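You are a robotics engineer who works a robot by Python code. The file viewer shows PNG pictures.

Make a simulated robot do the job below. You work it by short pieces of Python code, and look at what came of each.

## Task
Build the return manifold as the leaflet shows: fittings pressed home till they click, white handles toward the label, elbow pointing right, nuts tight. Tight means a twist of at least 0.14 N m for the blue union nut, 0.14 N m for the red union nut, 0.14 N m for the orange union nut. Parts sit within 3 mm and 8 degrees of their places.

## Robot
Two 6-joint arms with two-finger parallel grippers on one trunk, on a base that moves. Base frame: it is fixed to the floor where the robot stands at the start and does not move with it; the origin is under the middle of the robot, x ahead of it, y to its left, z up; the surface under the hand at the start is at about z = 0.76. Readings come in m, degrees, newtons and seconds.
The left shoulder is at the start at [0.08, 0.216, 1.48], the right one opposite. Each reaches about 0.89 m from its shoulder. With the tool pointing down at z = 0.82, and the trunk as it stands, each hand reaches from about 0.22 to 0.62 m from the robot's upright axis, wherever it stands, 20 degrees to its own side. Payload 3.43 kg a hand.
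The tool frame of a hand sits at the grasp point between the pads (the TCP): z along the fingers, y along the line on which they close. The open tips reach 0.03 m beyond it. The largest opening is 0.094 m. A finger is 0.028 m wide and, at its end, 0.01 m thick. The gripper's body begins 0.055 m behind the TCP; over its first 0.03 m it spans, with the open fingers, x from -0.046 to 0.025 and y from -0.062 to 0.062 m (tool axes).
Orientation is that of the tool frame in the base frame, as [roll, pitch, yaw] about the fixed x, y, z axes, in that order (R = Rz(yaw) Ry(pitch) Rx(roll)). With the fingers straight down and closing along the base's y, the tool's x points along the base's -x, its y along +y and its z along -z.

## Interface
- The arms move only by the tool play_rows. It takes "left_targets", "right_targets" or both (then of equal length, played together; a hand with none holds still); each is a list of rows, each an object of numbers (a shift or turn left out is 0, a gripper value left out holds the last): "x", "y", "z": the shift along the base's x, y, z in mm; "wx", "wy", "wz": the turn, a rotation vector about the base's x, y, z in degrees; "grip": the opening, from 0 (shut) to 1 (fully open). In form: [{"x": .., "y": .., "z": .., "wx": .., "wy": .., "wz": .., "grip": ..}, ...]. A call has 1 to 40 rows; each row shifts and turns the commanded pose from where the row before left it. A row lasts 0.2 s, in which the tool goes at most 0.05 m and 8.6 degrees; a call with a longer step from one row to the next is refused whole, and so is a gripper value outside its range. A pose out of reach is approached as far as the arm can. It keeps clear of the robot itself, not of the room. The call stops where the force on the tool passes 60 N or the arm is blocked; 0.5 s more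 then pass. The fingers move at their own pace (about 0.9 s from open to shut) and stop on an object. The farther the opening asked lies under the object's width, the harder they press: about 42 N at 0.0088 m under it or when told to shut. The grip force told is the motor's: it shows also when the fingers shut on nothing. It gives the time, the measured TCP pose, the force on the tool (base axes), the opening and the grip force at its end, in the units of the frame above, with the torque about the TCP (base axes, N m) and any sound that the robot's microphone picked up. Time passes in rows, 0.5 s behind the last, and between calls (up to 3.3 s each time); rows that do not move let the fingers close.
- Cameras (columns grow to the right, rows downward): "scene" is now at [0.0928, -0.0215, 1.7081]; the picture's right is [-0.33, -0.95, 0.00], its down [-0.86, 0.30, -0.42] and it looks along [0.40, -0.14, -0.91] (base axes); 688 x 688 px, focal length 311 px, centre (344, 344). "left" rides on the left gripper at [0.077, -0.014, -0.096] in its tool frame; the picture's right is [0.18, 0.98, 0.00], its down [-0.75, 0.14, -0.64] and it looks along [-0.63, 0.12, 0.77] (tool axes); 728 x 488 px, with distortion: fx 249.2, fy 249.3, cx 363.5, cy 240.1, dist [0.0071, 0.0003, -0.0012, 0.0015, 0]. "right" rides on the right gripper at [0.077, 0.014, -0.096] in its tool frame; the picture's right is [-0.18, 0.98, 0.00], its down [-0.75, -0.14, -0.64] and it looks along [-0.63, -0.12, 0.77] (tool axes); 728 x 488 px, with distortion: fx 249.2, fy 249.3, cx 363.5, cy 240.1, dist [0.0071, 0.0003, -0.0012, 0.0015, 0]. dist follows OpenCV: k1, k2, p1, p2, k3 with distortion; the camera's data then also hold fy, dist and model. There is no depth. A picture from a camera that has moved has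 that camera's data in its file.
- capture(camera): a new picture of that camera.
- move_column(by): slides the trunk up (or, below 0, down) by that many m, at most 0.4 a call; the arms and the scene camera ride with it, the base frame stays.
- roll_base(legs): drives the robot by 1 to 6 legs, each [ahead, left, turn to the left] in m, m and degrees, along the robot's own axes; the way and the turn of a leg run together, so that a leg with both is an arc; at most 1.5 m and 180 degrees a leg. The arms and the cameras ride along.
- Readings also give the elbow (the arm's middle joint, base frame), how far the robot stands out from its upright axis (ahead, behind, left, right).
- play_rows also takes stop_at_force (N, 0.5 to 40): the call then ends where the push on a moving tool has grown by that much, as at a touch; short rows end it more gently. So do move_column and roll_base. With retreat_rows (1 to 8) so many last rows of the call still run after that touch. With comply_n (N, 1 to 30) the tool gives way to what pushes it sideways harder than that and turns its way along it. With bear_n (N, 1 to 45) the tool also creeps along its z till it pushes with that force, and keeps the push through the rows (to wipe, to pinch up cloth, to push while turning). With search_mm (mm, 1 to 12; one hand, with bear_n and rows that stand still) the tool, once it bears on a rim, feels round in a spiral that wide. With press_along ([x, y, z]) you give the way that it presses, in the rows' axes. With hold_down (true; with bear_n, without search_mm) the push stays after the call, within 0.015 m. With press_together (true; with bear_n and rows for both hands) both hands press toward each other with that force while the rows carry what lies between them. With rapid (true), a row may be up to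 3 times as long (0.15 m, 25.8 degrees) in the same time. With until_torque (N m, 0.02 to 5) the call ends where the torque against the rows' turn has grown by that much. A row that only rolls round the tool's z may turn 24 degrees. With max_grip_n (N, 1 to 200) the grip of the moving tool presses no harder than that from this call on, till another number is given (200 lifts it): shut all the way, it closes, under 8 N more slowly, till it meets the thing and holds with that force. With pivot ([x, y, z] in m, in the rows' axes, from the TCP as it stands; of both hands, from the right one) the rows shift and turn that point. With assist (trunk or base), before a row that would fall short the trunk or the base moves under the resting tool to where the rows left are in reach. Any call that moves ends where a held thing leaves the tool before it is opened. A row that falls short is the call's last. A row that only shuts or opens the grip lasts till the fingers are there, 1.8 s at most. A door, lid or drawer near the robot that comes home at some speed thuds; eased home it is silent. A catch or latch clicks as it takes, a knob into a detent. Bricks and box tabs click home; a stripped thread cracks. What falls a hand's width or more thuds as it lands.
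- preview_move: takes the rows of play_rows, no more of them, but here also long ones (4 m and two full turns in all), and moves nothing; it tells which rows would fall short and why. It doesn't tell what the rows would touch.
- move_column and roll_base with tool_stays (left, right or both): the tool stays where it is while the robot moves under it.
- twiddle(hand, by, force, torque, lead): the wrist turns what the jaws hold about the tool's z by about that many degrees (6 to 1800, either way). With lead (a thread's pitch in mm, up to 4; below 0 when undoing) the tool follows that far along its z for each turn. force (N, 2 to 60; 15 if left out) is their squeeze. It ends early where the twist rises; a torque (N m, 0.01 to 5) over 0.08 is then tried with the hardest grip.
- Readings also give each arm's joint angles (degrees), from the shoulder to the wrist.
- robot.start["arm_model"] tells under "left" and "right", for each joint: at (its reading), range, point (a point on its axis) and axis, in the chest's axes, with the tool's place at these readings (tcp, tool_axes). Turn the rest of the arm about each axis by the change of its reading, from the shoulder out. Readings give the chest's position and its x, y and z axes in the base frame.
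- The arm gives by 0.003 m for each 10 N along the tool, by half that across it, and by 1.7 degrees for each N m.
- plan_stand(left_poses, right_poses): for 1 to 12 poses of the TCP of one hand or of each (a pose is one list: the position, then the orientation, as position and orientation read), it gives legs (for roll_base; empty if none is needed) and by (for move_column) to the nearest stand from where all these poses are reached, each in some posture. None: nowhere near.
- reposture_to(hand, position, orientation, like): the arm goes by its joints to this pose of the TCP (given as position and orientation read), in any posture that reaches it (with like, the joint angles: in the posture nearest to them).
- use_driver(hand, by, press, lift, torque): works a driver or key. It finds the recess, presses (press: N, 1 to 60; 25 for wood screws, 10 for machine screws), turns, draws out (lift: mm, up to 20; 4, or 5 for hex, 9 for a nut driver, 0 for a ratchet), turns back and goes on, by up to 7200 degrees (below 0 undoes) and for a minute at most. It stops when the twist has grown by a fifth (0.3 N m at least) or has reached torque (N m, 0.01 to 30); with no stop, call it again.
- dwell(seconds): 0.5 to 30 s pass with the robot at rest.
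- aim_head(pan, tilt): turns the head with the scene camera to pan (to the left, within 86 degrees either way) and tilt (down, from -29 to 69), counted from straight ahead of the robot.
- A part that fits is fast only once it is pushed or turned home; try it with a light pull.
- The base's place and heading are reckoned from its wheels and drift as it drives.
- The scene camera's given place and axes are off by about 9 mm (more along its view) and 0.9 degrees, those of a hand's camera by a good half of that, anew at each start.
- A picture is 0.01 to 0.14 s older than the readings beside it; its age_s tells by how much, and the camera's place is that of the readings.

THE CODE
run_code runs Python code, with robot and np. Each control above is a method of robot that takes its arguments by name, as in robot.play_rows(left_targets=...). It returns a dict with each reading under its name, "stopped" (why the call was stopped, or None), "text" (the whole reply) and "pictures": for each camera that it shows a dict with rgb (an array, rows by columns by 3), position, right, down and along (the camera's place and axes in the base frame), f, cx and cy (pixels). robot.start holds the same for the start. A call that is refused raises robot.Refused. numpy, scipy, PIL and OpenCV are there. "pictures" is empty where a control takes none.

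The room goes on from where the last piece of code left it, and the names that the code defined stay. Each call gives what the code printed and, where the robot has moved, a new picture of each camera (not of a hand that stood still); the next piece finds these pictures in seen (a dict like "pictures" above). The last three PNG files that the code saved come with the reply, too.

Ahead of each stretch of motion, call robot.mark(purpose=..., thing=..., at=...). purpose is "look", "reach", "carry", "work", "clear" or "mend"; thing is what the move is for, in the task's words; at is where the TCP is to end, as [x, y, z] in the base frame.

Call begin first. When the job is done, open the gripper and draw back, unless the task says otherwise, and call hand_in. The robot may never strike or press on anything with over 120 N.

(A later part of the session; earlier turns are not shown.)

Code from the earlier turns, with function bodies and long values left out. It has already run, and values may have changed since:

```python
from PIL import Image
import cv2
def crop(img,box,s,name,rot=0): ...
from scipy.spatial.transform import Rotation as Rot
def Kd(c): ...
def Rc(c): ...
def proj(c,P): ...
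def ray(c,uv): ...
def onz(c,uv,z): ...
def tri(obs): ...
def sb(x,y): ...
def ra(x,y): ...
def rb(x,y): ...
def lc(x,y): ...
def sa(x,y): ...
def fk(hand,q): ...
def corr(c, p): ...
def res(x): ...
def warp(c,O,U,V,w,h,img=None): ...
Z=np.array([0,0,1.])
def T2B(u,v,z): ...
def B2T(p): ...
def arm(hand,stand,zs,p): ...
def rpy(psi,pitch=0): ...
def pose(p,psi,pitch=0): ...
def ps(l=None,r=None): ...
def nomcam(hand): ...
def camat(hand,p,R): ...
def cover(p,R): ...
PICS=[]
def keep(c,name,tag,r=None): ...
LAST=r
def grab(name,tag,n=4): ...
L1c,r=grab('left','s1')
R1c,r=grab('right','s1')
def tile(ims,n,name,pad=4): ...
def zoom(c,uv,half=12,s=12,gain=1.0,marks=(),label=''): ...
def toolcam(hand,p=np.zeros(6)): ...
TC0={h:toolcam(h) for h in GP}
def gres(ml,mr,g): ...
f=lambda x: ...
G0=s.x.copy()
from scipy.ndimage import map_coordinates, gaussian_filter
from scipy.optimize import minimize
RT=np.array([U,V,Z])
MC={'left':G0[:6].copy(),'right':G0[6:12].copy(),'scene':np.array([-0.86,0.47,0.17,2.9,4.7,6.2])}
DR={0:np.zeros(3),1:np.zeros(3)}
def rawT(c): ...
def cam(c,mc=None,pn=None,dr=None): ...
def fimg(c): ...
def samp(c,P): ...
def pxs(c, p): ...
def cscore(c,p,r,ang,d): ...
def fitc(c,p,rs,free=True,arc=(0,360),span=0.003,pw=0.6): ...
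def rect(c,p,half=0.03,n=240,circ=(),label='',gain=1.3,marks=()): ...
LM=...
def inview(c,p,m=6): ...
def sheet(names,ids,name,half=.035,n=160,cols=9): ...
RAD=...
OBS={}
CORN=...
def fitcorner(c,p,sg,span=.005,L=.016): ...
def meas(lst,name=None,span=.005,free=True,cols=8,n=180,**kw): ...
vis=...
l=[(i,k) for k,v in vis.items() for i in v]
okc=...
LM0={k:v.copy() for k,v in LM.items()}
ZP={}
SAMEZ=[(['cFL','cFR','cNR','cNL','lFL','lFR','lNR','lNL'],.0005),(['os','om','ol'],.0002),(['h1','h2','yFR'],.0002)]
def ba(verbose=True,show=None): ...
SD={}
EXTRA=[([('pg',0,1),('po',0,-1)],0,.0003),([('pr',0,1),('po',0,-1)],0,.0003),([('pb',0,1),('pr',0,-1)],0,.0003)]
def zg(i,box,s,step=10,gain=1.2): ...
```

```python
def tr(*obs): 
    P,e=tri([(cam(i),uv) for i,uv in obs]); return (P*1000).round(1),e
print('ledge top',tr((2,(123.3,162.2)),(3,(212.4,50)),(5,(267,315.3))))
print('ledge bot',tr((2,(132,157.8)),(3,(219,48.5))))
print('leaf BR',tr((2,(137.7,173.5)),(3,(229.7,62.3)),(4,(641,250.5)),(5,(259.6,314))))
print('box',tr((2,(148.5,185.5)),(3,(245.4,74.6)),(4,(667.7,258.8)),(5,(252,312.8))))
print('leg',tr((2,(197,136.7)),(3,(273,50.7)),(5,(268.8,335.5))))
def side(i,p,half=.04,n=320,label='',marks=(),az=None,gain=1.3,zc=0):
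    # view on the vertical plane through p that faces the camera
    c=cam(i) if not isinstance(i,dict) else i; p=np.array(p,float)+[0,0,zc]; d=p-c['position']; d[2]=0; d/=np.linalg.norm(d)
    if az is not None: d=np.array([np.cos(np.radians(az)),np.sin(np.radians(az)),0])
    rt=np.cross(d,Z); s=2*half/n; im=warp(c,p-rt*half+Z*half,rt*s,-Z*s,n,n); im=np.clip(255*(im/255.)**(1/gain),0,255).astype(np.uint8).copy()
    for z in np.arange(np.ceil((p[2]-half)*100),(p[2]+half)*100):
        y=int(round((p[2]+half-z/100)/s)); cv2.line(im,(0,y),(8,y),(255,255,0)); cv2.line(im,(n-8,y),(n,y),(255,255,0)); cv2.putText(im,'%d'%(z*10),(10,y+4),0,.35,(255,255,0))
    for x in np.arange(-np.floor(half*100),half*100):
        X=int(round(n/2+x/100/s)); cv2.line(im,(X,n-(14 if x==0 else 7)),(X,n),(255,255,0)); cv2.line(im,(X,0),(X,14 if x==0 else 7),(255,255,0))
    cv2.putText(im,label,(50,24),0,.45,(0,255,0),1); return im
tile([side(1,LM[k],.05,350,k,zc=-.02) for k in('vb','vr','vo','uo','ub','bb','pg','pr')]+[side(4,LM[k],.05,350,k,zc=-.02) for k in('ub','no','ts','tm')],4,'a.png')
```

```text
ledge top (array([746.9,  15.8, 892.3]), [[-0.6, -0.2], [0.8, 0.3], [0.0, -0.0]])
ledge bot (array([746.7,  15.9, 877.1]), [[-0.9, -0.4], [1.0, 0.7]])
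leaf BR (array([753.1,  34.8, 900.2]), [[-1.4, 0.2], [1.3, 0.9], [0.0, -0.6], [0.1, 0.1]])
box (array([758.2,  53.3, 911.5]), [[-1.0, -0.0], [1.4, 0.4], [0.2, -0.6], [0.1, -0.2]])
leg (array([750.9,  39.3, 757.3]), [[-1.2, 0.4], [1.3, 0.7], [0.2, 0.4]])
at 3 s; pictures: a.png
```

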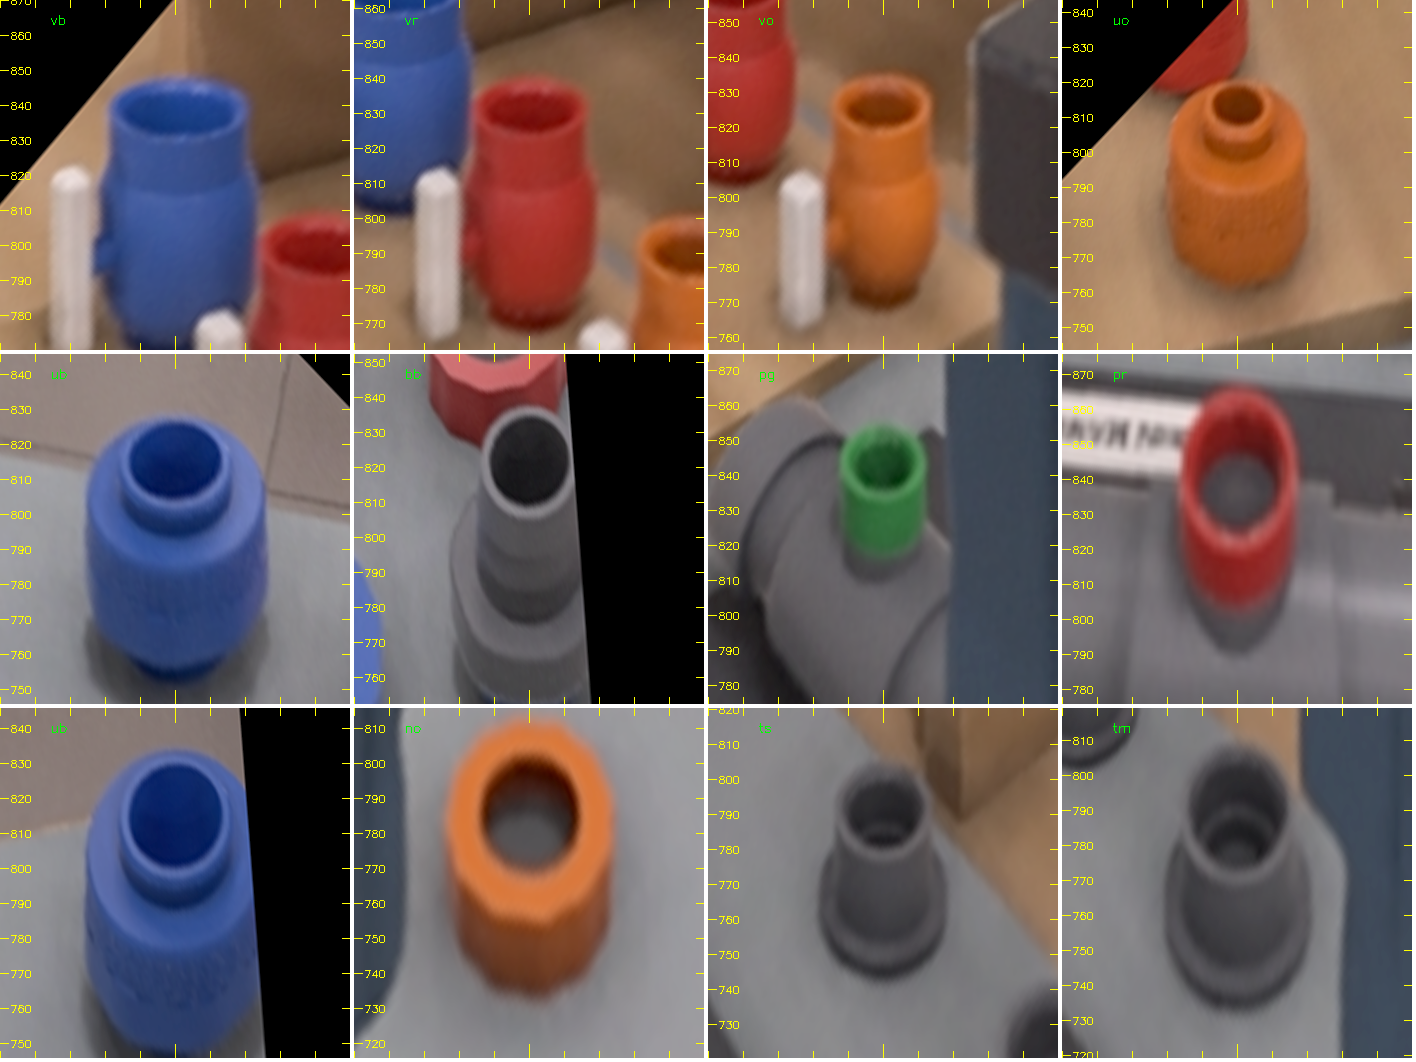

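```python
R_DOWN=Rot.from_euler('xyz',[180,0,180],degrees=True)
def RotT(psi,tilt=(0,0,0)):  # tool orientation in the table frame
    return Rot.from_rotvec(tilt,degrees=True)*Rot.from_euler('z',psi,degrees=True)*R_DOWN
RTr=Rot.from_matrix(RT)
def readT(r,h): return RT@np.array(r[h+'_position']), RTr*Rot.from_euler('xyz',r[h+'_orientation'],degrees=True)
def psi_tilt(R):
    z=R.apply([0,0,1]); ax=np.cross([0,0,-1],z); t=ax/max(np.linalg.norm(ax),1e-9)*np.degrees(np.arccos(np.clip(-z[2],-1,1)))
    return (Rot.from_rotvec(-t,degrees=True)*R*R_DOWN.inv()).as_rotvec(degrees=True)[2],t
CMD={}
for h,c in(('left',L1c),('right',R1c)):
    p,R=readT(LAST,h); q=rawT(c); Rt=Rc(q).T@Rc(TC0[h]); p2=q['position']-Rt@TC0[h]['position']
    print(h,p,p2,psi_tilt(R),psi_tilt(Rot.from_matrix(Rt)))
    CMD[h]=dict(p=(p+p2)/2,psi=0.0,tilt=np.zeros(3),g=1.0)
def rows_for(h,wps,v=.04,w=8.0,blend=.03,ease=2.0,grip=None,gspan=(0,.6),n=None):
    """wps: list of (p,psi[,tilt]); smooth rounded path from the commanded pose"""
    c=CMD[h]; X=[np.r_[c['p'],c['psi'],c['tilt'][:2]]]
    for wp in wps: X.append(np.r_[wp[0],X[-1][3] if len(wp)<2 or wp[1] is None else wp[1],X[-1][4:] if len(wp)<3 else np.array(wp[2])[:2]])
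    X=np.array(X,float); D=[X[0]]
    for i in range(1,len(X)-1):
        b=blend[i-1] if isinstance(blend,(list,tuple)) else blend
        fa=min(.5 if i>1 else .9,b/max(np.linalg.norm(X[i,:3]-X[i-1,:3]),1e-6)); fb=min(.5 if i<len(X)-2 else .9,b/max(np.linalg.norm(X[i+1,:3]-X[i,:3]),1e-6))
        A=X[i]+(X[i-1]-X[i])*fa; B=X[i]+(X[i+1]-X[i])*fb
        for t in np.linspace(0,1,12): D.append((1-t)**2*A+2*t*(1-t)*X[i]+t*t*B)
    D.append(X[-1]); D=np.array(D); d=np.diff(D,axis=0)
    s=np.r_[0,np.cumsum(np.maximum(np.linalg.norm(d[:,:3],axis=1)/v,np.linalg.norm(d[:,3:],axis=1)/w)+1e-9)]
    N=n or max(2,int(np.ceil(s[-1]+min(ease,s[-1]+.5)))); e=min(ease,N/2)
    t=np.linspace(0,N,N*20+1); vel=np.minimum(1,np.minimum(t,N-t)/e) if e>0 else np.ones_like(t); S=np.r_[0,np.cumsum((vel[1:]+vel[:-1])/2)]; S=S[::20]/S[-1]*s[-1]
    Q=np.array([np.interp(S,s,D[:,k]) for k in range(6)]).T; rows=[]
    for k in range(N):
        dp=RT.T@(Q[k+1,:3]-Q[k,:3])*1000; dr=RT.T@(RotT(Q[k+1,3],[*Q[k+1,4:],0])*RotT(Q[k,3],[*Q[k,4:],0]).inv()).as_rotvec(degrees=True)
        row=dict(zip(('x','y','z','wx','wy','wz'),map(float,np.r_[dp,dr])))
        if grip is not None:
            if (k+1)/N>gspan[0]: row['grip']=float(grip)
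        rows.append(row)
    return rows,dict(p=Q[-1,:3],psi=Q[-1,3],tilt=np.r_[Q[-1,4:],0],g=c['g'] if grip is None else grip),Q
LOG=[]
def report(r,hs,full=False):
    global LAST; LAST=r
    for h in hs:
        p,R=readT(r,h); ps_,t=psi_tilt(R); c=CMD[h]; LOG.append((h,c['p'].copy(),c['psi'],p,ps_,t,r['stopped']))
        print(h,'t=%.1f'%r['clock'],'pos',(p*1000).round(1),'err',((p-c['p'])*1000).round(1),'psi %.1f'%ps_,'tilt',t[:2].round(2),'F',(RT@r[h+'_force']).round(1),'M',(RT@r[h+'_ft_torque']).round(3),'open %.1f'%(r[h+'_opening']*1000),'gf',r[h+'_grip_force'],'q',r[h+'_joint angles'])
    known=('clock','left_','right_','trunk travel','robot x','stands out','chest','head pan')
    print('  chest z',r['chest position'][2],'stopped:',r['stopped'],[l for l in r['text'].split('\n') if not l.startswith(known)])
def go(h,wps,pv=False,opts={},**kw):
    rows,end,Q=rows_for(h,wps,**kw)
    if pv: print(len(rows),'rows:',robot.preview_move(**{h+'_targets':rows})['text']); return Q
    r=robot.play_rows(**{h+'_targets':rows},**opts); CMD[h]=end; report(r,[h]); return r
def mark(purpose,thing,p): robot.mark(purpose=purpose,thing=thing,at=[float(x) for x in RT.T@np.array(p,float)])
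def snap(name,tag,n=3):
    c,_=grab(name,tag,n)
    if name!='scene': c['cmd']={k:np.copy(v) for k,v in CMD[name].items()}
    return c['id']
go('left',[((.591,.3375,.94),0)],grip=.5,pv=True);
```

```text
left [0.7782 0.1707 1.1018] [0.7778 0.1695 1.1024] (np.float64(6.555975134761727e-16), array([ 0.1, -0. ,  0. ])) (np.float64(-0.00882797611129749), array([ 0.0055, -0.0835,  0.    ]))
right [ 0.5964 -0.2371  1.0068] [ 0.5946 -0.237   1.008 ] (np.float64(-0.10008726650689759), array([-0.1002, -0.0998, -0.    ])) (np.float64(-0.007659677396932201), array([0.0125, 0.0325, 0.    ]))
10 rows: every row is in reach
at 3 s; pictures: scene
```

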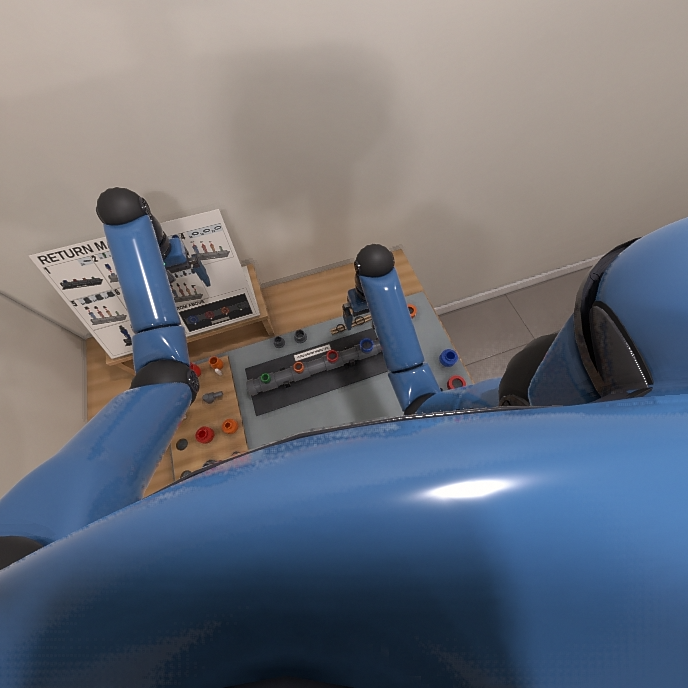

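```python
mark('reach','green valve',(.591,.3375,.838))
go('left',[((.603,.322,.94),0)],grip=.5)
i=snap('left','to green'); print(i)
```

```text
left t=4.9 pos [601.1 321.5 941.2] err [-1.9 -0.5  1.2] psi 0.0 tilt [-0.  -0.1] F [0.8 0.  0.1] M [ 0.002 -0.01   0.   ] open 46.7 gf 0.0 q [18.9, 5.4, 0.0, 95.6, 0.1, -100.9, -18.9]
  chest z 1.4793 stopped: None ["left joints allow a turn about the tool's z of: [150.0, -190.0]"]
6
at 5 s; pictures: scene, left
```

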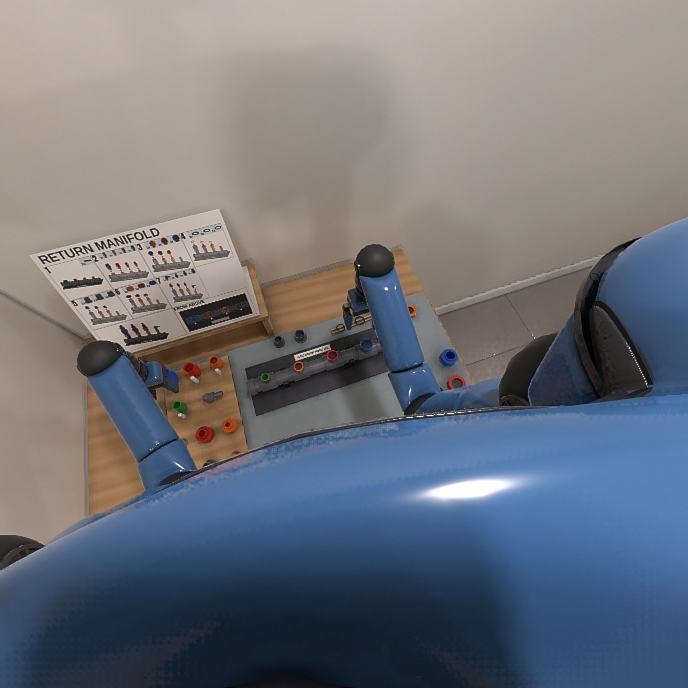

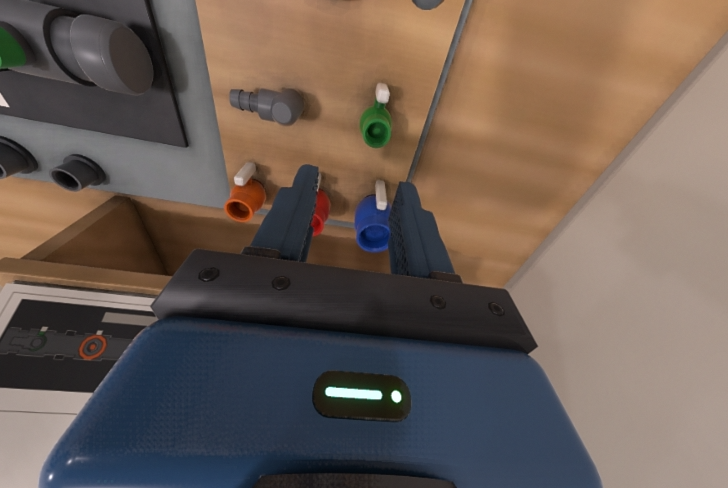

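```python
i7=snap('scene','leaflet')
LM['el']=np.array([.59,.253,.81]); LM0['el']=LM['el'].copy(); RAD['el']=np.array([.009])
meas([(6,k) for k in('vg','vo','vb','ts','cFL','yFR')],None,span=.006,free=False)
c=cam(6)
ims=[rect(c,onz(c,OBS[6,k]['uv'],LM[k][2]),.025,350,[(onz(c,OBS[6,k]['uv'],LM[k][2]),r) for r in RAD.get(k,[.0003])],k) for k in('vg','vo','vb','ts','cFL','yFR')]
ims+=[rect(c,LM['el'],.045,350,label='el',marks=[LM['el']]),side(6,LM['vg'],.04,350,'vg',zc=-.02)]
tile(ims,4,'a.png')
W=warp(cam(i7),T2B(0,0,0)+[.753,.46,.90]+np.array([.155,0,.265])/np.hypot(.155,.265)*.31,np.array([0,-1,0])*.0004,-np.array([.155,0,.265])/np.hypot(.155,.265)*.0004,1100,800); Image.fromarray(W).save('b.png')
```

```text
at 5 s; pictures: a.png, b.png
```

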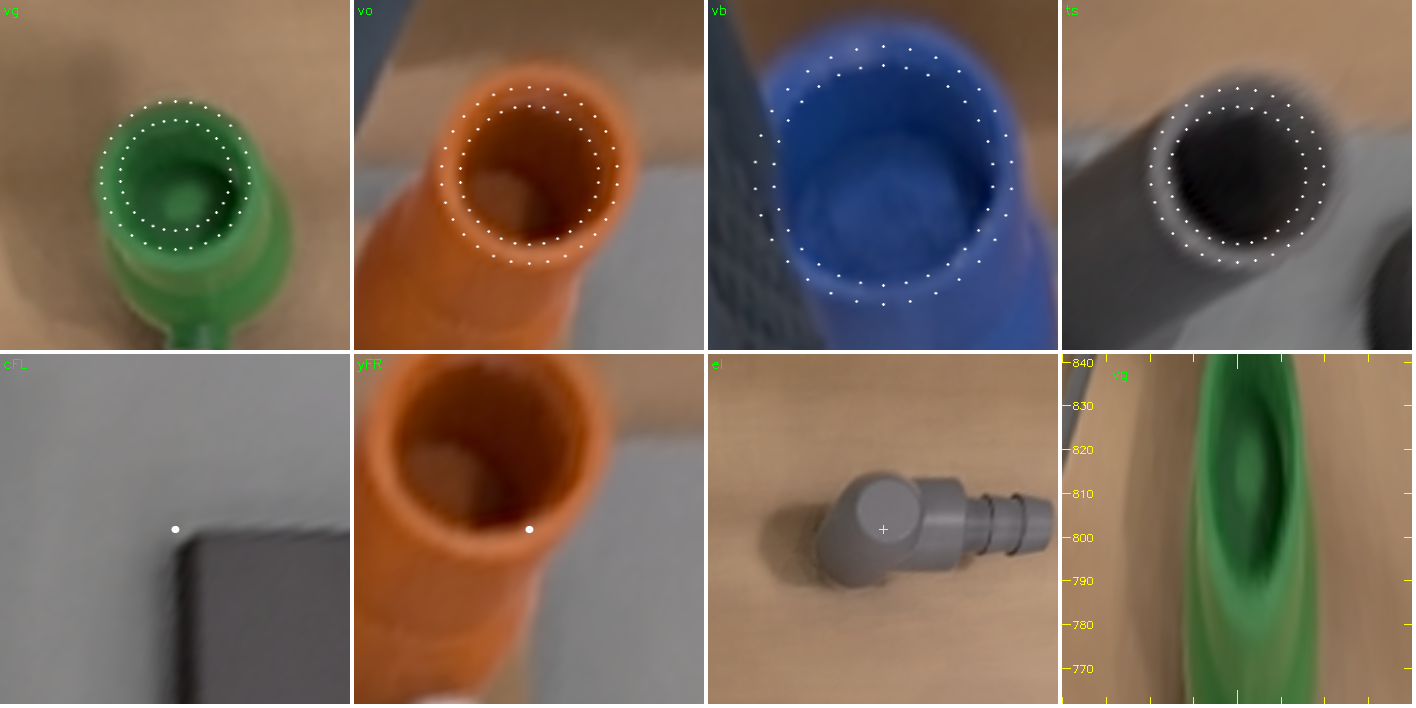

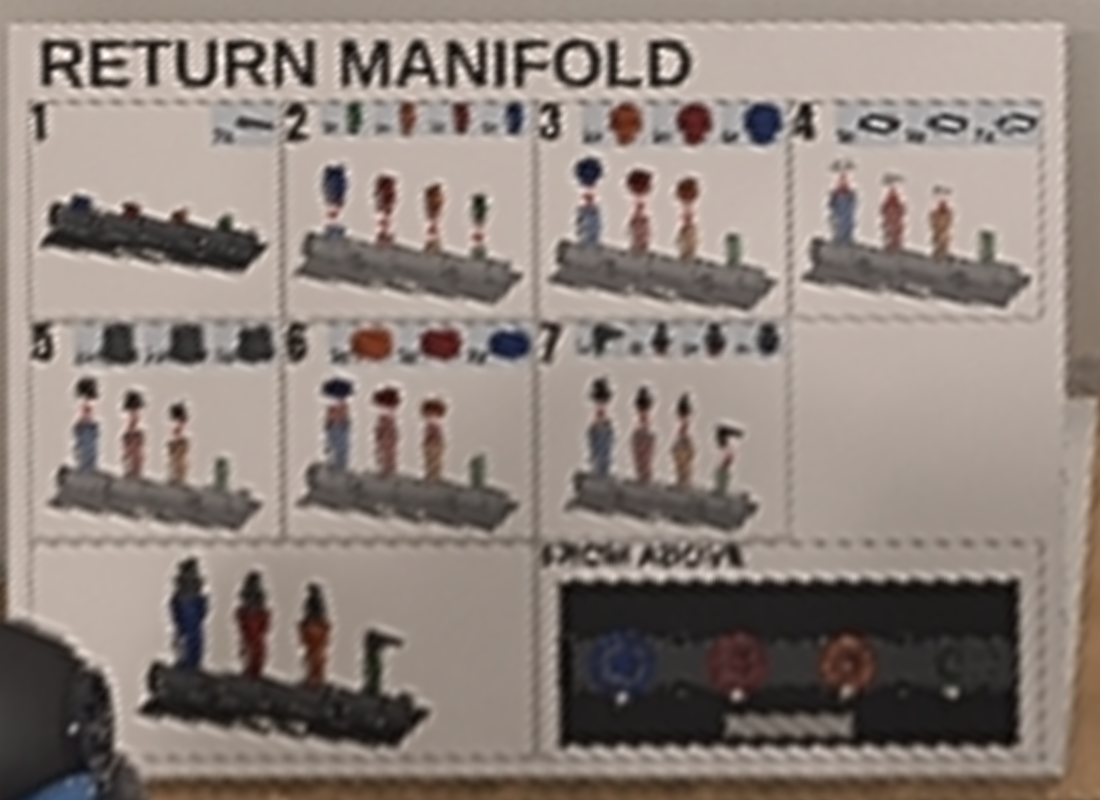

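```python
del OBS[6,'yFR']
for a,b in(('vg','pg'),('vo','po'),('vr','pr'),('vb','pb')): RAD[a]=RAD[b].copy()
def scan(i,k,drs=np.arange(-1,2.1,.5)):
    out=[]
    for d in drs:
        q,rs,s_=fitc(cam(i),LM[k],RAD[k]+d/1000,False,span=.004); out.append('%.1f:%.3f'%(rs[0]*1000,s_))
    print(i,k,out)
for i,k in[(6,'ts'),(2,'ts'),(4,'ts'),(4,'tm'),(2,'tm'),(4,'tl'),(6,'vg'),(6,'vo'),(3,'vr'),(3,'vb')]: scan(i,k)
```

```text
6 ts ['11.4:0.632', '11.9:0.618', '12.4:0.644', '12.9:0.639', '13.4:0.613', '13.9:0.629', '14.4:0.612']
2 ts ['11.4:0.698', '11.9:0.706', '12.4:0.683', '12.9:0.670', '13.4:0.648', '13.9:0.619', '14.4:0.581']
4 ts ['11.4:0.544', '11.9:0.547', '12.4:0.545', '12.9:0.534', '13.4:0.507', '13.9:0.505', '14.4:0.494']
4 tm ['13.9:0.562', '14.4:0.575', '14.9:0.566', '15.4:0.569', '15.9:0.557', '16.4:0.542', '16.9:0.517']
2 tm ['13.9:0.673', '14.4:0.684', '14.9:0.671', '15.4:0.675', '15.9:0.663', '16.4:0.663', '16.9:0.632']
4 tl ['18.3:0.496', '18.8:0.525', '19.3:0.534', '19.8:0.543', '20.3:0.533', '20.8:0.484', '21.3:0.447']
6 vg ['11.1:0.472', '11.6:0.464', '12.1:0.510', '12.6:0.485', '13.1:0.430', '13.6:0.412', '14.1:0.364']
6 vo ['13.3:0.647', '13.8:0.615', '14.3:0.644', '14.8:0.603', '15.3:0.532', '15.8:0.495', '16.3:0.460']
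3 vr ['15.9:0.487', '16.4:0.499', '16.9:0.501', '17.4:0.454', '17.9:0.428', '18.4:0.406', '18.9:0.394']
3 vb ['19.4:0.505', '19.9:0.519', '20.4:0.502', '20.9:0.477', '21.4:0.438', '21.9:0.391', '22.4:0.376']
at 5 s; pictures: none, as the robot has not moved
```

```python
def rimscore(c,p,ro,ri,ang,d,far,pw=.7):
    e=np.c_[np.cos(ang),np.sin(ang),0*ang]; v,_=samp(c,np.array([p+e*(ro+d),p+e*(ro-d),p+e*(ri+d),p+e*(ri-d)]))
    sp_=lambda x: np.sign(x)*((np.abs(x)+.01)**pw-.01**pw)
    gi=(v[2]-v[3]).sum(1)/1.732; go_=np.where(far,np.linalg.norm(v[0]-v[1],axis=1),(v[1]-v[0]).sum(1)/1.732)
    return sp_(gi)+sp_(go_)
def fitr(c,p,rs,free=False,span=.003,arcs=None):
    p=np.array(p,float); k=pxs(c,p); d=.6/k; ang=np.radians(np.arange(0,360,4.))
    if arcs: ang=np.radians(np.concatenate([np.arange(a,b,3.) for a,b in arcs]))
    w=p-c['position']; far=(np.cos(ang)*w[0]+np.sin(ang)*w[1])>-.05*np.hypot(w[0],w[1])
    def sc(x): return -rimscore(c,p+[x[0]/k,x[1]/k,0],rs[0]+(x[2]/k if free else 0),rs[1]+(x[3]/k if free else 0),ang,d,far).mean()
    n=int(np.ceil(span*k/.7)); g=np.arange(-n,n+1)*.7; z=[0,0] if free else []
    b=min(((sc([i,j]+z),i,j) for i in g for j in g)); x0=np.array([b[1],b[2]]+z,float)
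    o=minimize(sc,x0,method='Nelder-Mead',options=dict(initial_simplex=np.vstack([x0,x0+.5*np.eye(len(x0))]),xatol=.01,fatol=1e-6))
    return p+[o.x[0]/k,o.x[1]/k,0],np.array(rs)+(o.x[2:]/k if free else 0),-o.fun
def meas(lst,name=None,span=.004,free=False,cols=6,n=240,arcs=None,store=True,pr=False):
    ims=[]
    for i,k in lst:
        c=cam(i); p=LM[k]
        if k in CORN:
            q=fitcorner(c,p,CORN[k][1],span); ims.append(rect(c,q,.02,n,label=f'{k} {i}',marks=[q]))
        else:
            if k[0] in 'pvutb' : q,rs,s_=fitr(c,p,RAD[k],free,span,arcs)
            else:
                q,rs,s_=fitc(c,p,RAD[k],False,span=span)
                if free: q,rs,s_=fitc(c,q,rs,True,span=0)
            ims.append(rect(c,q,max(RAD[k])*1.5,n,[(q,r) for r in rs],f'{k} {i} '+' '.join('%.1f'%(r*1000) for r in rs)))
        if pr: print(i,k,(q*1000).round(1),'d',((q-p)*1000).round(1)[:2])
        if store: OBS[i,k]=dict(uv=proj(c,q)[0])
    if name: tile(ims,cols,name)
RAD['ts']=np.array([.0134,.0108]); RAD['tm']=np.array([.0158,.0132]); RAD['tl']=np.array([.0195,.0169])
meas([(6,'vg'),(6,'vo'),(3,'vo'),(3,'vr'),(3,'vb'),(2,'vg'),(6,'ts'),(2,'ts'),(4,'ts'),(4,'tm'),(2,'tm'),(4,'tl'),(4,'pb'),(4,'pr'),(4,'po'),(2,'pg'),(4,'ub'),(1,'uo')],'a.png',free=True,store=False)
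```

```text
at 5 s; pictures: a.png
```

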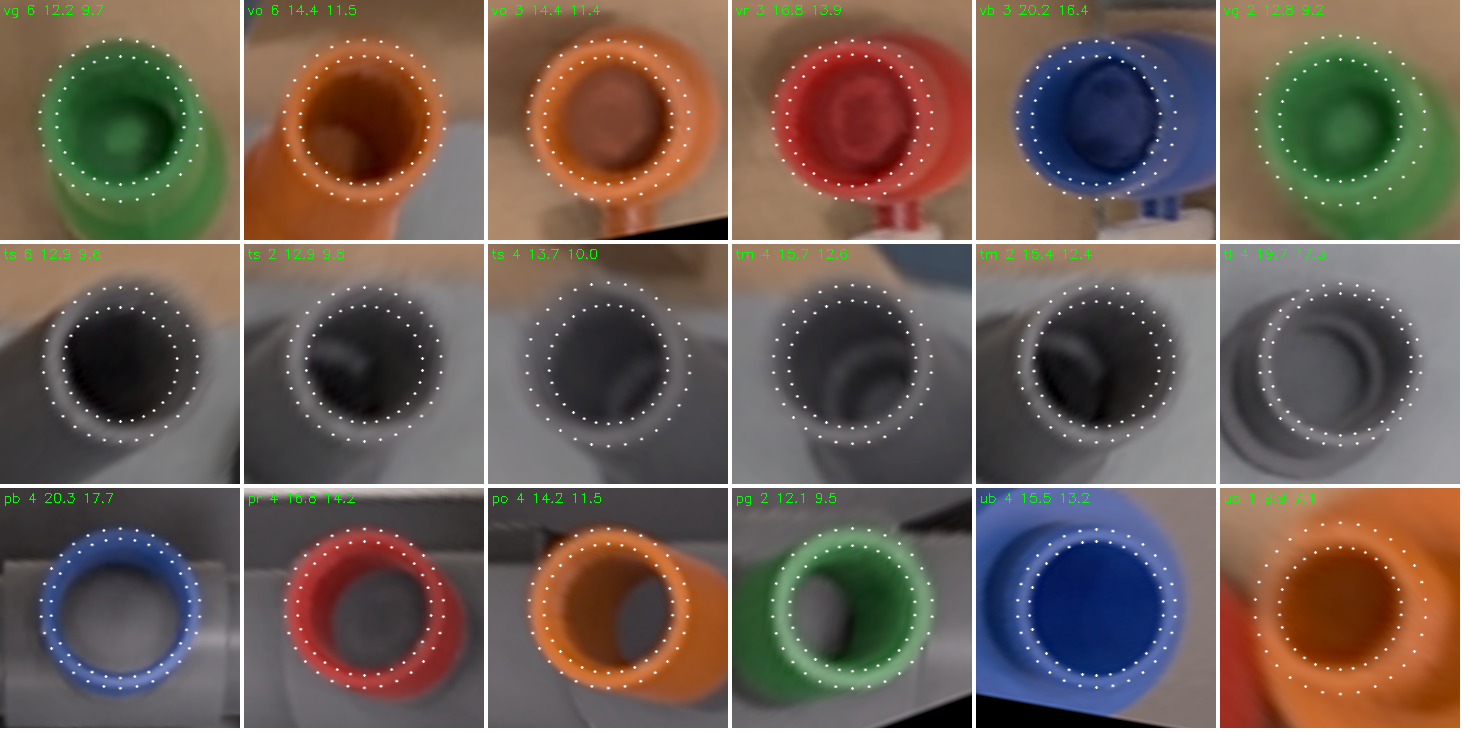

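```python
RAD['ts']=np.array([.0130,.0100]); RAD['tm']=np.array([.0156,.0126]); RAD['tl']=np.array([.0195,.0167]); RAD['uo']=np.array([.0096,.007]); RAD['ur']=np.array([.0122,.0096])
def fuse(c):
    h=c['name']
    if h=='scene' or 'tcp' not in c: return
    Rt=Rc(c).T@Rc(TC0[h]); p2=np.array(c['position'])-Rt@TC0[h]['position']
    Rm=Rot.concatenate([Rot.from_matrix(Rt),Rot.from_euler('xyz',c['rpy'],degrees=True)]).mean().as_matrix(); pm=(p2+c['tcp'])/2
    c['posb']=pm+Rm@TC0[h]['position']; c['Rb']=Rc(TC0[h])@Rm.T; c['psig']=(.07,.65); c['raw']=RT@pm
def snap(name,tag,n=3):
    c,_=grab(name,tag,n)
    if name!='scene': c['cmd']={k:np.copy(v) for k,v in CMD[name].items()}; fuse(c)
    return c['id']
for c in PICS: fuse(c)
def TC(h): return corr(TC0[h],MC[h])
def toolpose(i):
    c=cam(i); t=TC(c['name']); R=Rc(c).T@Rc(t); return c['position']-R@t['position'],R
def tp(i):
    p,R=toolpose(i); ps_,t=psi_tilt(Rot.from_matrix(R)); c=PICS[i]
    print(i,c['tag'],'tool',(p*1000).round(1),'psi %.2f'%ps_,'tilt',t[:2].round(2),'-cmd',((p-c['cmd']['p'])*1000).round(1) if 'cmd' in c else '','-read',((p-c['raw'])*1000).round(1)); return p
meas([(i,k) for (i,k) in OBS if k[0] in 'pvutb' and (i,k)!=(6,'vb')]+[(7,k) for k in('pg','po','pr','pb','vg','vo','vr','uo','ur','cFL','cNL','lFL')],None,span=.004)
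del OBS[6,'vb']
ba(); tp(6)
```

```text
chi2 61 / 257 drift [ 1.92  1.5  -0.19]
left [-0.56  0.24 -0.2   3.92  5.79 -4.63] [0.16 0.08 0.05 0.21 0.59 0.93]
right [-0.17 -0.17 -0.08 -3.08 -0.73 -1.24] [0.16 0.07 0.05 0.19 0.59 0.91]
scene [-0.84  0.19  0.18  6.99  2.24 -1.85] [0.23 0.2  0.09 3.47 3.75 1.92]
bb [ 381.6 -392.1  820.5] [1.  2.2 2.7] | bo [404.5 213.3 810.2] [3.8 2.9 9.9]
br [403.7 286.6 810.1] [3.8 3.6 9.9] | cFL [662.1 140.8 768.9] [1.  0.6 1.1]
cFR [ 662.1 -301.8  769. ] [1.1 0.9 1.2] | cNL [500.9 139.5 768.8] [0.9 0.8 1.2]
cNR [ 501.7 -302.   768.7] [0.9 0.8 1.2] | h1 [491.2 355.5 778. ] [1.  0.8 1.3]
h2 [401.3 356.  778. ] [1.6 1.6 1.3] | lFL [653.  -20.  769.9] [1.  0.6 1.2]
lFR [ 653.3 -141.4  769. ] [1.  0.7 1.2] | lNL [631.9 -19.9 769.6] [1.  0.6 1.2]
lNR [ 632.3 -141.3  769. ] [1.  0.7 1.2] | nb [ 451.5 -376.4  786.1] [1.2 2.7 3.7]
no [ 675.4 -438.5  785.8] [1.7 2.  2.5] | nr [ 390. -471.  785.] [1.1 2.6 2.7]
ol [ 704.3 -336.7  773.4] [1.5 1.1 2. ] | om [ 700.  -266.6  773.4] [1.4 0.9 2. ]
os [ 695.4 -196.2  773.4] [1.5 0.7 2. ] | pb [ 582.  -241.7  845.7] [0.8 0.7 2.1]
pg [581.9  74.8 845.4] [0.8 0.6 1.1] | po [581.9 -25.7 846. ] [0.8 0.8 1.3]
pr [ 582.  -131.1  846.1] [0.8 0.6 1.2] | tl [ 589.7 -348.9  792.9] [1.1 1.2 1.9]
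tm [710.4 -58.9 790. ] [1.  0.6 1.2] | ts [714.2  13.2 790.6] [1.  0.6 1.1]
ub [ 472.8 -479.2  814.7] [1.  1.5 1.6] | uo [490.9 211.  814.1] [0.9 1.1 1.4]
ur [490.6 283.  814.1] [2.5 2.6 6.8] | vb [690.9 355.7 840.8] [0.9 0.8 1.3]
vg [590.9 335.3 824.9] [1.1 0.7 2.8] | vo [691.4 211.3 828.7] [0.9 0.5 1.1]
vr [691.1 283.7 833.5] [0.9 0.7 1.2] | yFR [721.6 181.2 778. ] [1.  0.7 1.3]

bad []
6 to green tool [601.6 321.4 941.4] psi -0.04 tilt [-0.04 -0.13] -cmd [-1.4 -0.6  1.4] -read [-0.3  0.1 -0.3]
at 5 s; pictures: none, as the robot has not moved
```

```python
def anchor(i):
    h=PICS[i]['name']; p,R=toolpose(i); CMD[h]['p']=CMD[h]['p']+(p-PICS[i]['cmd']['p']); PICS[i]['cmd']['p']=p.copy()
anchor(6)
go('left',[((.5909,.3353,.868),0)],v=.03)
i=snap('left','over green'); print(i)
meas([(i,k) for k in('vg','vo','ts','cFL') if inview(cam(i),LM[k])],'a.png',span=.004,n=350,cols=4,pr=True)
```

```text
left t=6.3 pos [591.6 337.  866.1] err [ 0.7  1.7 -1.9] psi 0.0 tilt [ 0.1 -0.1] F [-0.2  0.7  0.6] M [-0.005 -0.031  0.04 ] open 46.7 gf 0.0 q [21.6, 5.1, 0.0, 82.5, 0.0, -87.5, -21.6]
  chest z 1.4793 stopped: None ["left joints allow a turn about the tool's z of: [150.0, -190.0]"]
8
8 vg [591.3 334.6 824.9] d [ 0.4 -0.7]
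8 vo [692.4 210.3 828.7] d [ 1. -1.]
8 cFL [662.3 141.4 768.9] d [0.2 0.6]
at 6 s; pictures: scene, left, a.png
```

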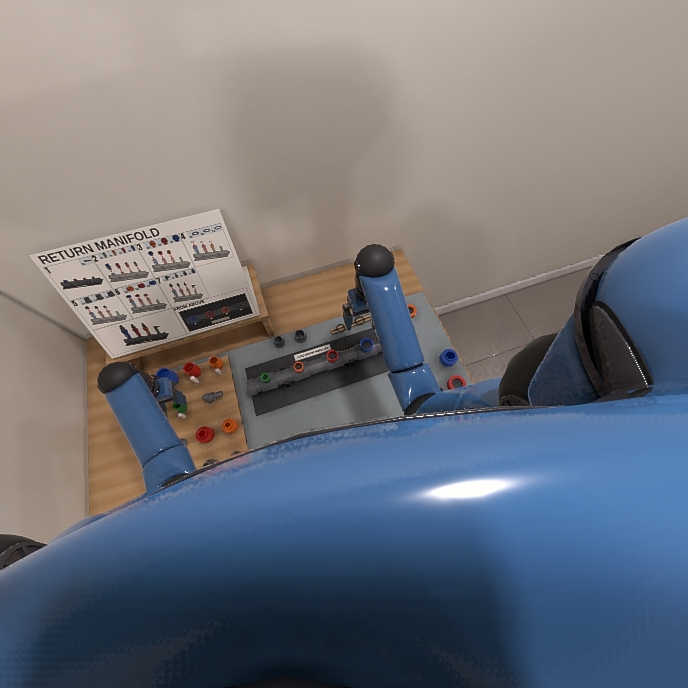

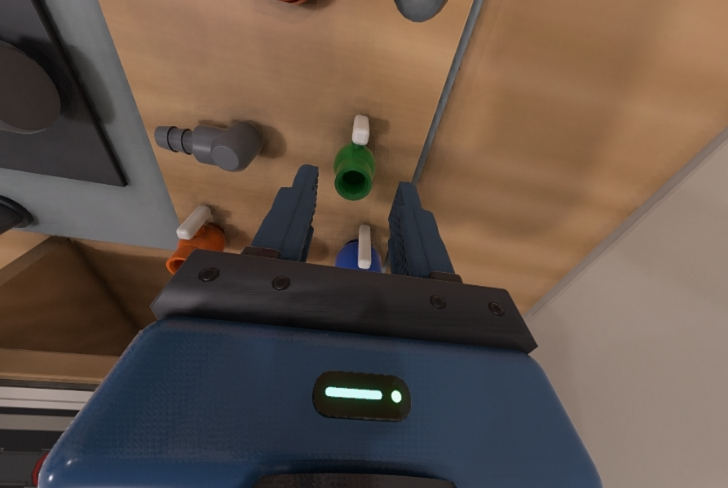

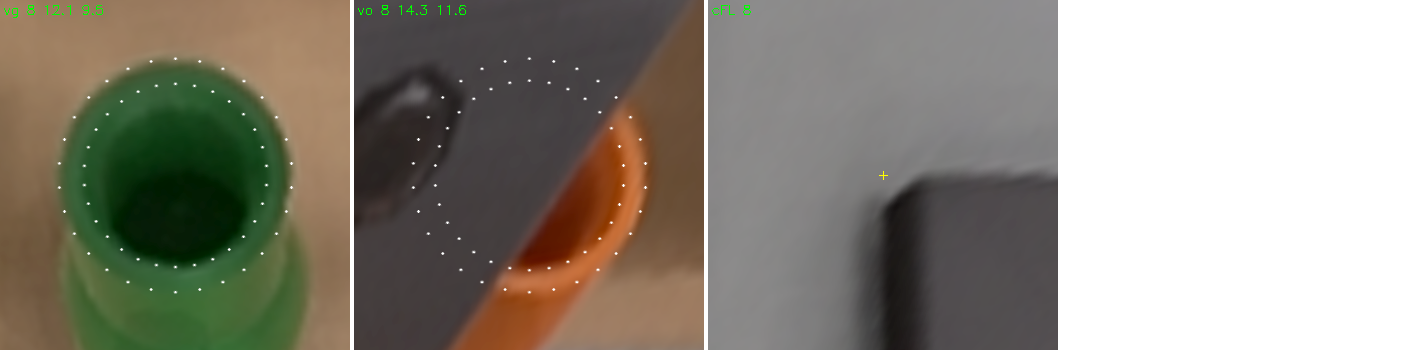

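```python
for k in[(8,'vo'),(8,'cFL'),(6,'cFL')]: del OBS[k]
OBS[2,'cFL']['sg']=.7
ba(show=['vg','pg']); tp(6); p=tp(8); print((LM['vg']-p)*1000)
c=cam(8)
tile([rect(c,LM['vg']+[-.022,0,-.02],.02,350,label='handle',marks=[LM['vg']+[-.022,0,-.02]]),side(8,LM['vg'],.045,350,'vg',zc=-.03),side(8,LM['el']+[.003,.0,0],.045,350,'el',zc=-.01)],3,'a.png')
```

```text
chi2 52 / 257 drift [ 2.13  1.24 -0.17]
left [-0.5   0.2  -0.19  3.98  5.87 -4.5 ] [0.16 0.08 0.05 0.21 0.58 0.93]
right [-0.13 -0.19 -0.08 -3.05 -0.66 -1.11] [0.15 0.07 0.05 0.19 0.58 0.91]
scene [-0.85  0.16  0.18  7.82  2.08 -0.83] [0.23 0.2  0.09 3.48 3.75 1.92]
vg [590.8 334.9 825. ] [1.1 0.5 2.4] | pg [581.8  74.2 845.6] [0.8 0.5 1.1] | 
bad [(2, 'cFL', [-1.0, -0.3])]
6 to green tool [601.7 321.2 941.2] psi -0.05 tilt [-0.05 -0.13] -cmd [ 0.1 -0.2 -0.1] -read [-0.2 -0.1 -0.4]
8 over green tool [590.8 337.1 866.7] psi -0.01 tilt [ 0.02 -0.13] -cmd [-0.1  1.8 -1.3] -read [-0.3  0.3 -0.1]
[ -0.0091  -2.1919 -41.6475]
at 6 s; pictures: a.png
```

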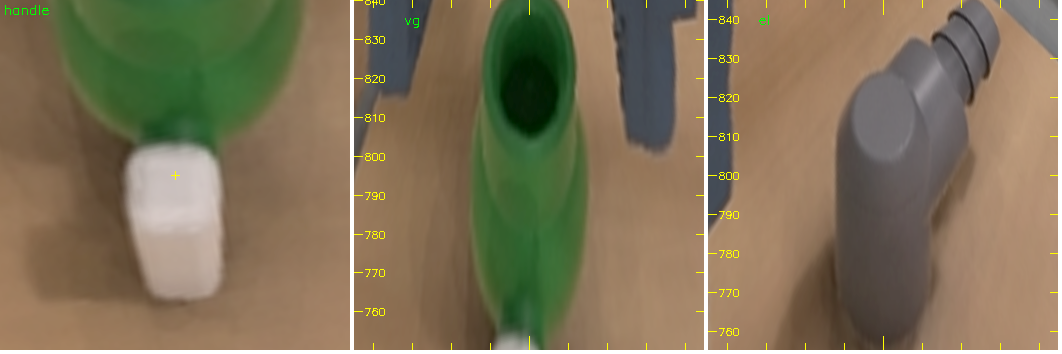

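```python
anchor(8)
def play(h,rows,end,**opts):
    r=robot.play_rows(**{h+'_targets':rows},**opts); CMD[h]=end; report(r,[h]); return r
def grasp(h,p,psi=None,v=.02,g=0.0,**opts):
    rows,end,Q=rows_for(h,[(p,psi)],v=v,ease=1.5); end['g']=g
    return play(h,rows+[{},{'grip':g}],end,**opts)
grasp('left',LM['vg']+[0,0,.0174])
i=snap('left','green gripped'); tp(i)
def tcam(i):
    c=PICS[i]; d=TC(c['name']); d['rgb']=c['rgb']; d['id']=c['id']; d['name']=c['name']
    F=np.diag([-1.,1,-1]); d['position']=F@d['position']   # hand frame: like the table frame at psi 0, origin at the TCP
    for k in('right','down','along'): d[k]=F@d[k]
    return d
def held(i,k,dz,name='a.png',arcs=None,span=.003,extra=()):
    c=tcam(i); q,rs,s_=fitr(c,[0,0,dz],RAD[k],False,span,arcs); print('held',k,(q*1000).round(2))
    tile([rect(c,q,max(rs)*1.8,420,[(q,r) for r in rs],k),side(c,[0,0,dz],.05,420,k,zc=-.03,az=0)]+list(extra),3,name); return q
held(i,'vg',-.0174)
```

```text
left t=8.3 pos [590.8 334.7 843.4] err [ 0.  -0.1  1. ] psi 0.0 tilt [ 0.1 -0. ] F [ 0.4  0.3 -0.6] M [-0.021  0.007 -0.04 ] open 23.6 gf 42.4 q [21.2, 5.8, 0.0, 77.4, 0.0, -83.2, -21.2]
  chest z 1.4793 stopped: None ["left joints allow a turn about the tool's z of: [150.0, -190.0]"]
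9 green gripped tool [591.3 334.3 843.6] psi -0.03 tilt [ 0.05 -0.01] -cmd [ 0.5 -0.6  1.2] -read [0. 0. 0.]
held vg [ -0.75  -0.02 -17.4 ]
at 8 s; pictures: scene, left, a.png
```

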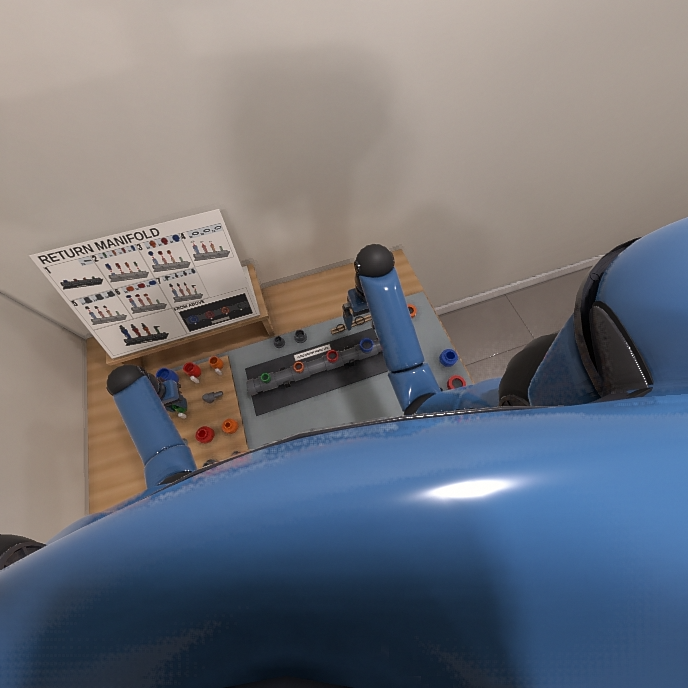

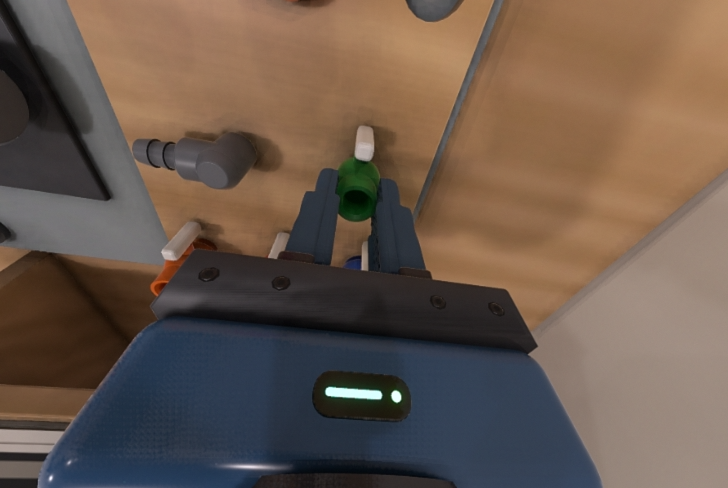

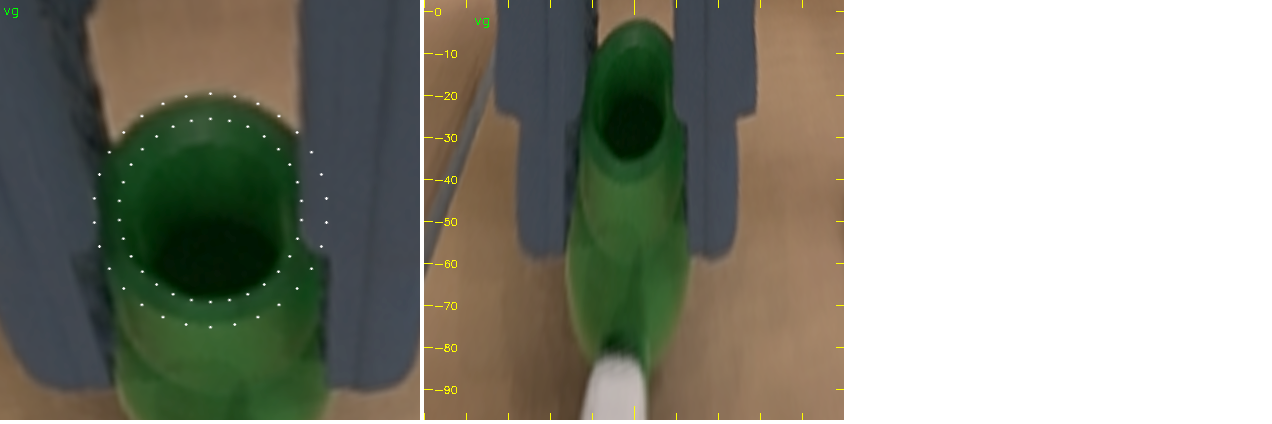

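```python
p0=CMD['left']['p'].copy()
wp=[(p0+[0,0,.045],0),((.588,.27,.95),-45),((.582,.122,.95),-145)]
go('left',wp,pv=True,blend=[.02,.05])
mark('carry','green valve',(.5818,.0742,.912))
go('left',wp,blend=[.02,.05])
i=snap('left','to green port'); tp(i)
```

```text
21 rows: every row is in reach
left t=13.0 pos [581.2 121.  950.4] err [-0.8 -1.   0.4] psi -145.2 tilt [0.08 0.06] F [ 1.2 -0.1 -0.4] M [ 0.02   0.003 -0.01 ] open 23.6 gf 41.7 q [-12.0, 0.5, 0.0, 103.2, -0.1, -103.8, -133.1]
  chest z 1.4793 stopped: None ["left joints allow a turn about the tool's z of: [40.0, -300.0]"]
10 to green port tool [580.8 121.  951.3] psi -145.19 tilt [0.02 0.11] -cmd [-1.2 -1.   1.3] -read [-0. -0.  0.]
at 13 s; pictures: scene, left
```

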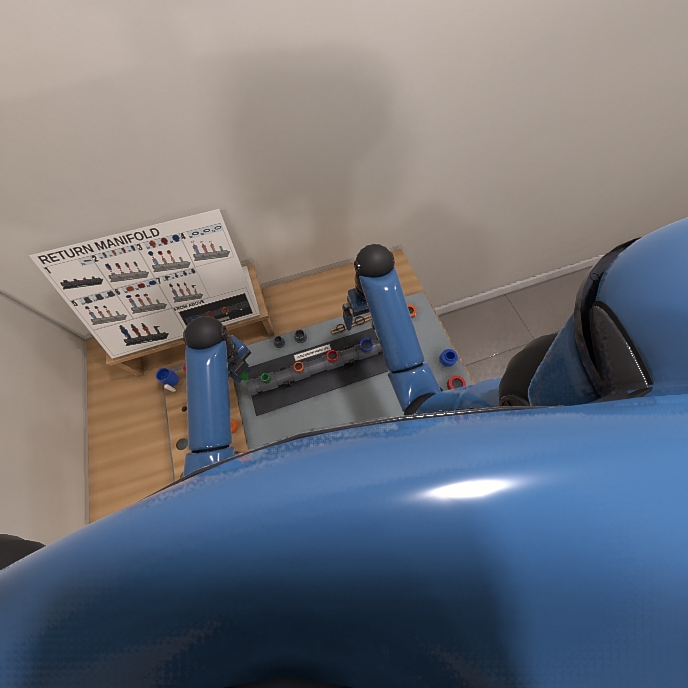

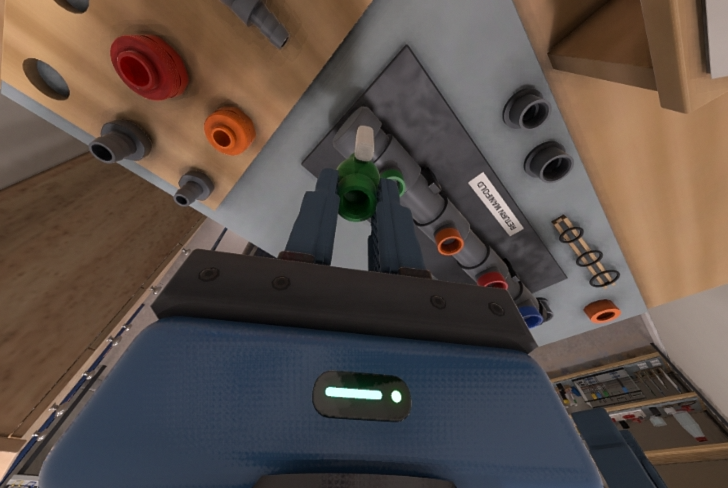

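```python
i11=snap('right','valve near'); i12=snap('scene','valve near')
meas([(10,k) for k in('po','uo','ur','ts','tm','h1','lFL','lFR','lNL','lNR','cFL','cFR','os','om','ol','no')],'a.png',span=.005,n=180,cols=8,pr=True)
meas([(10,'br'),(10,'bo')],'b.png',span=.009,free=True,pr=True)
meas([(10,'pg')],'c.png',arcs=[(-10,130)],span=.003,n=400,pr=True)
```

```text
10 po [577.2 -27.4 846.4] d [-4.6 -1.3]
10 uo [486.8 209.1 814.4] d [-4.1 -1.1]
10 ur [486.8 281.2 814.1] d [-3.9 -1. ]
10 ts [709.2  10.9 790.6] d [-4.8 -1.9]
10 tm [705.4 -62.  790.4] d [-4.6 -2.7]
10 h1 [487.  352.4 778. ] d [-4.1 -2.6]
10 lFL [647.7 -22.8 770.6] d [-5.1 -2.3]
10 lFR [ 647.9 -145.1  769.9] d [-5.1 -3.4]
10 lNL [627.1 -22.9 770.4] d [-4.6 -2.5]
10 lNR [ 627.2 -145.   770. ] d [-4.7 -3.4]
10 cFL [657.1 138.  770. ] d [-4.5 -1.2]
10 cFR [ 658.2 -304.3  770. ] d [-3.4 -2.6]
10 os [ 690.9 -199.7  773.7] d [-4.2 -3.3]
10 om [ 695.5 -270.1  773.7] d [-4.2 -3.6]
10 ol [ 700.  -341.1  773.7] d [-4.  -4.5]
10 no [ 671.6 -441.6  786.4] d [-3.4 -3.6]
10 br [402.5 282.6 810.1] d [-1.4 -3.3]
10 bo [395.4 216.4 810.2] d [-9.3  3.8]
10 pg [577.   72.5 845.6] d [-4.8 -1.7]
at 13 s; pictures: a.png, b.png
```

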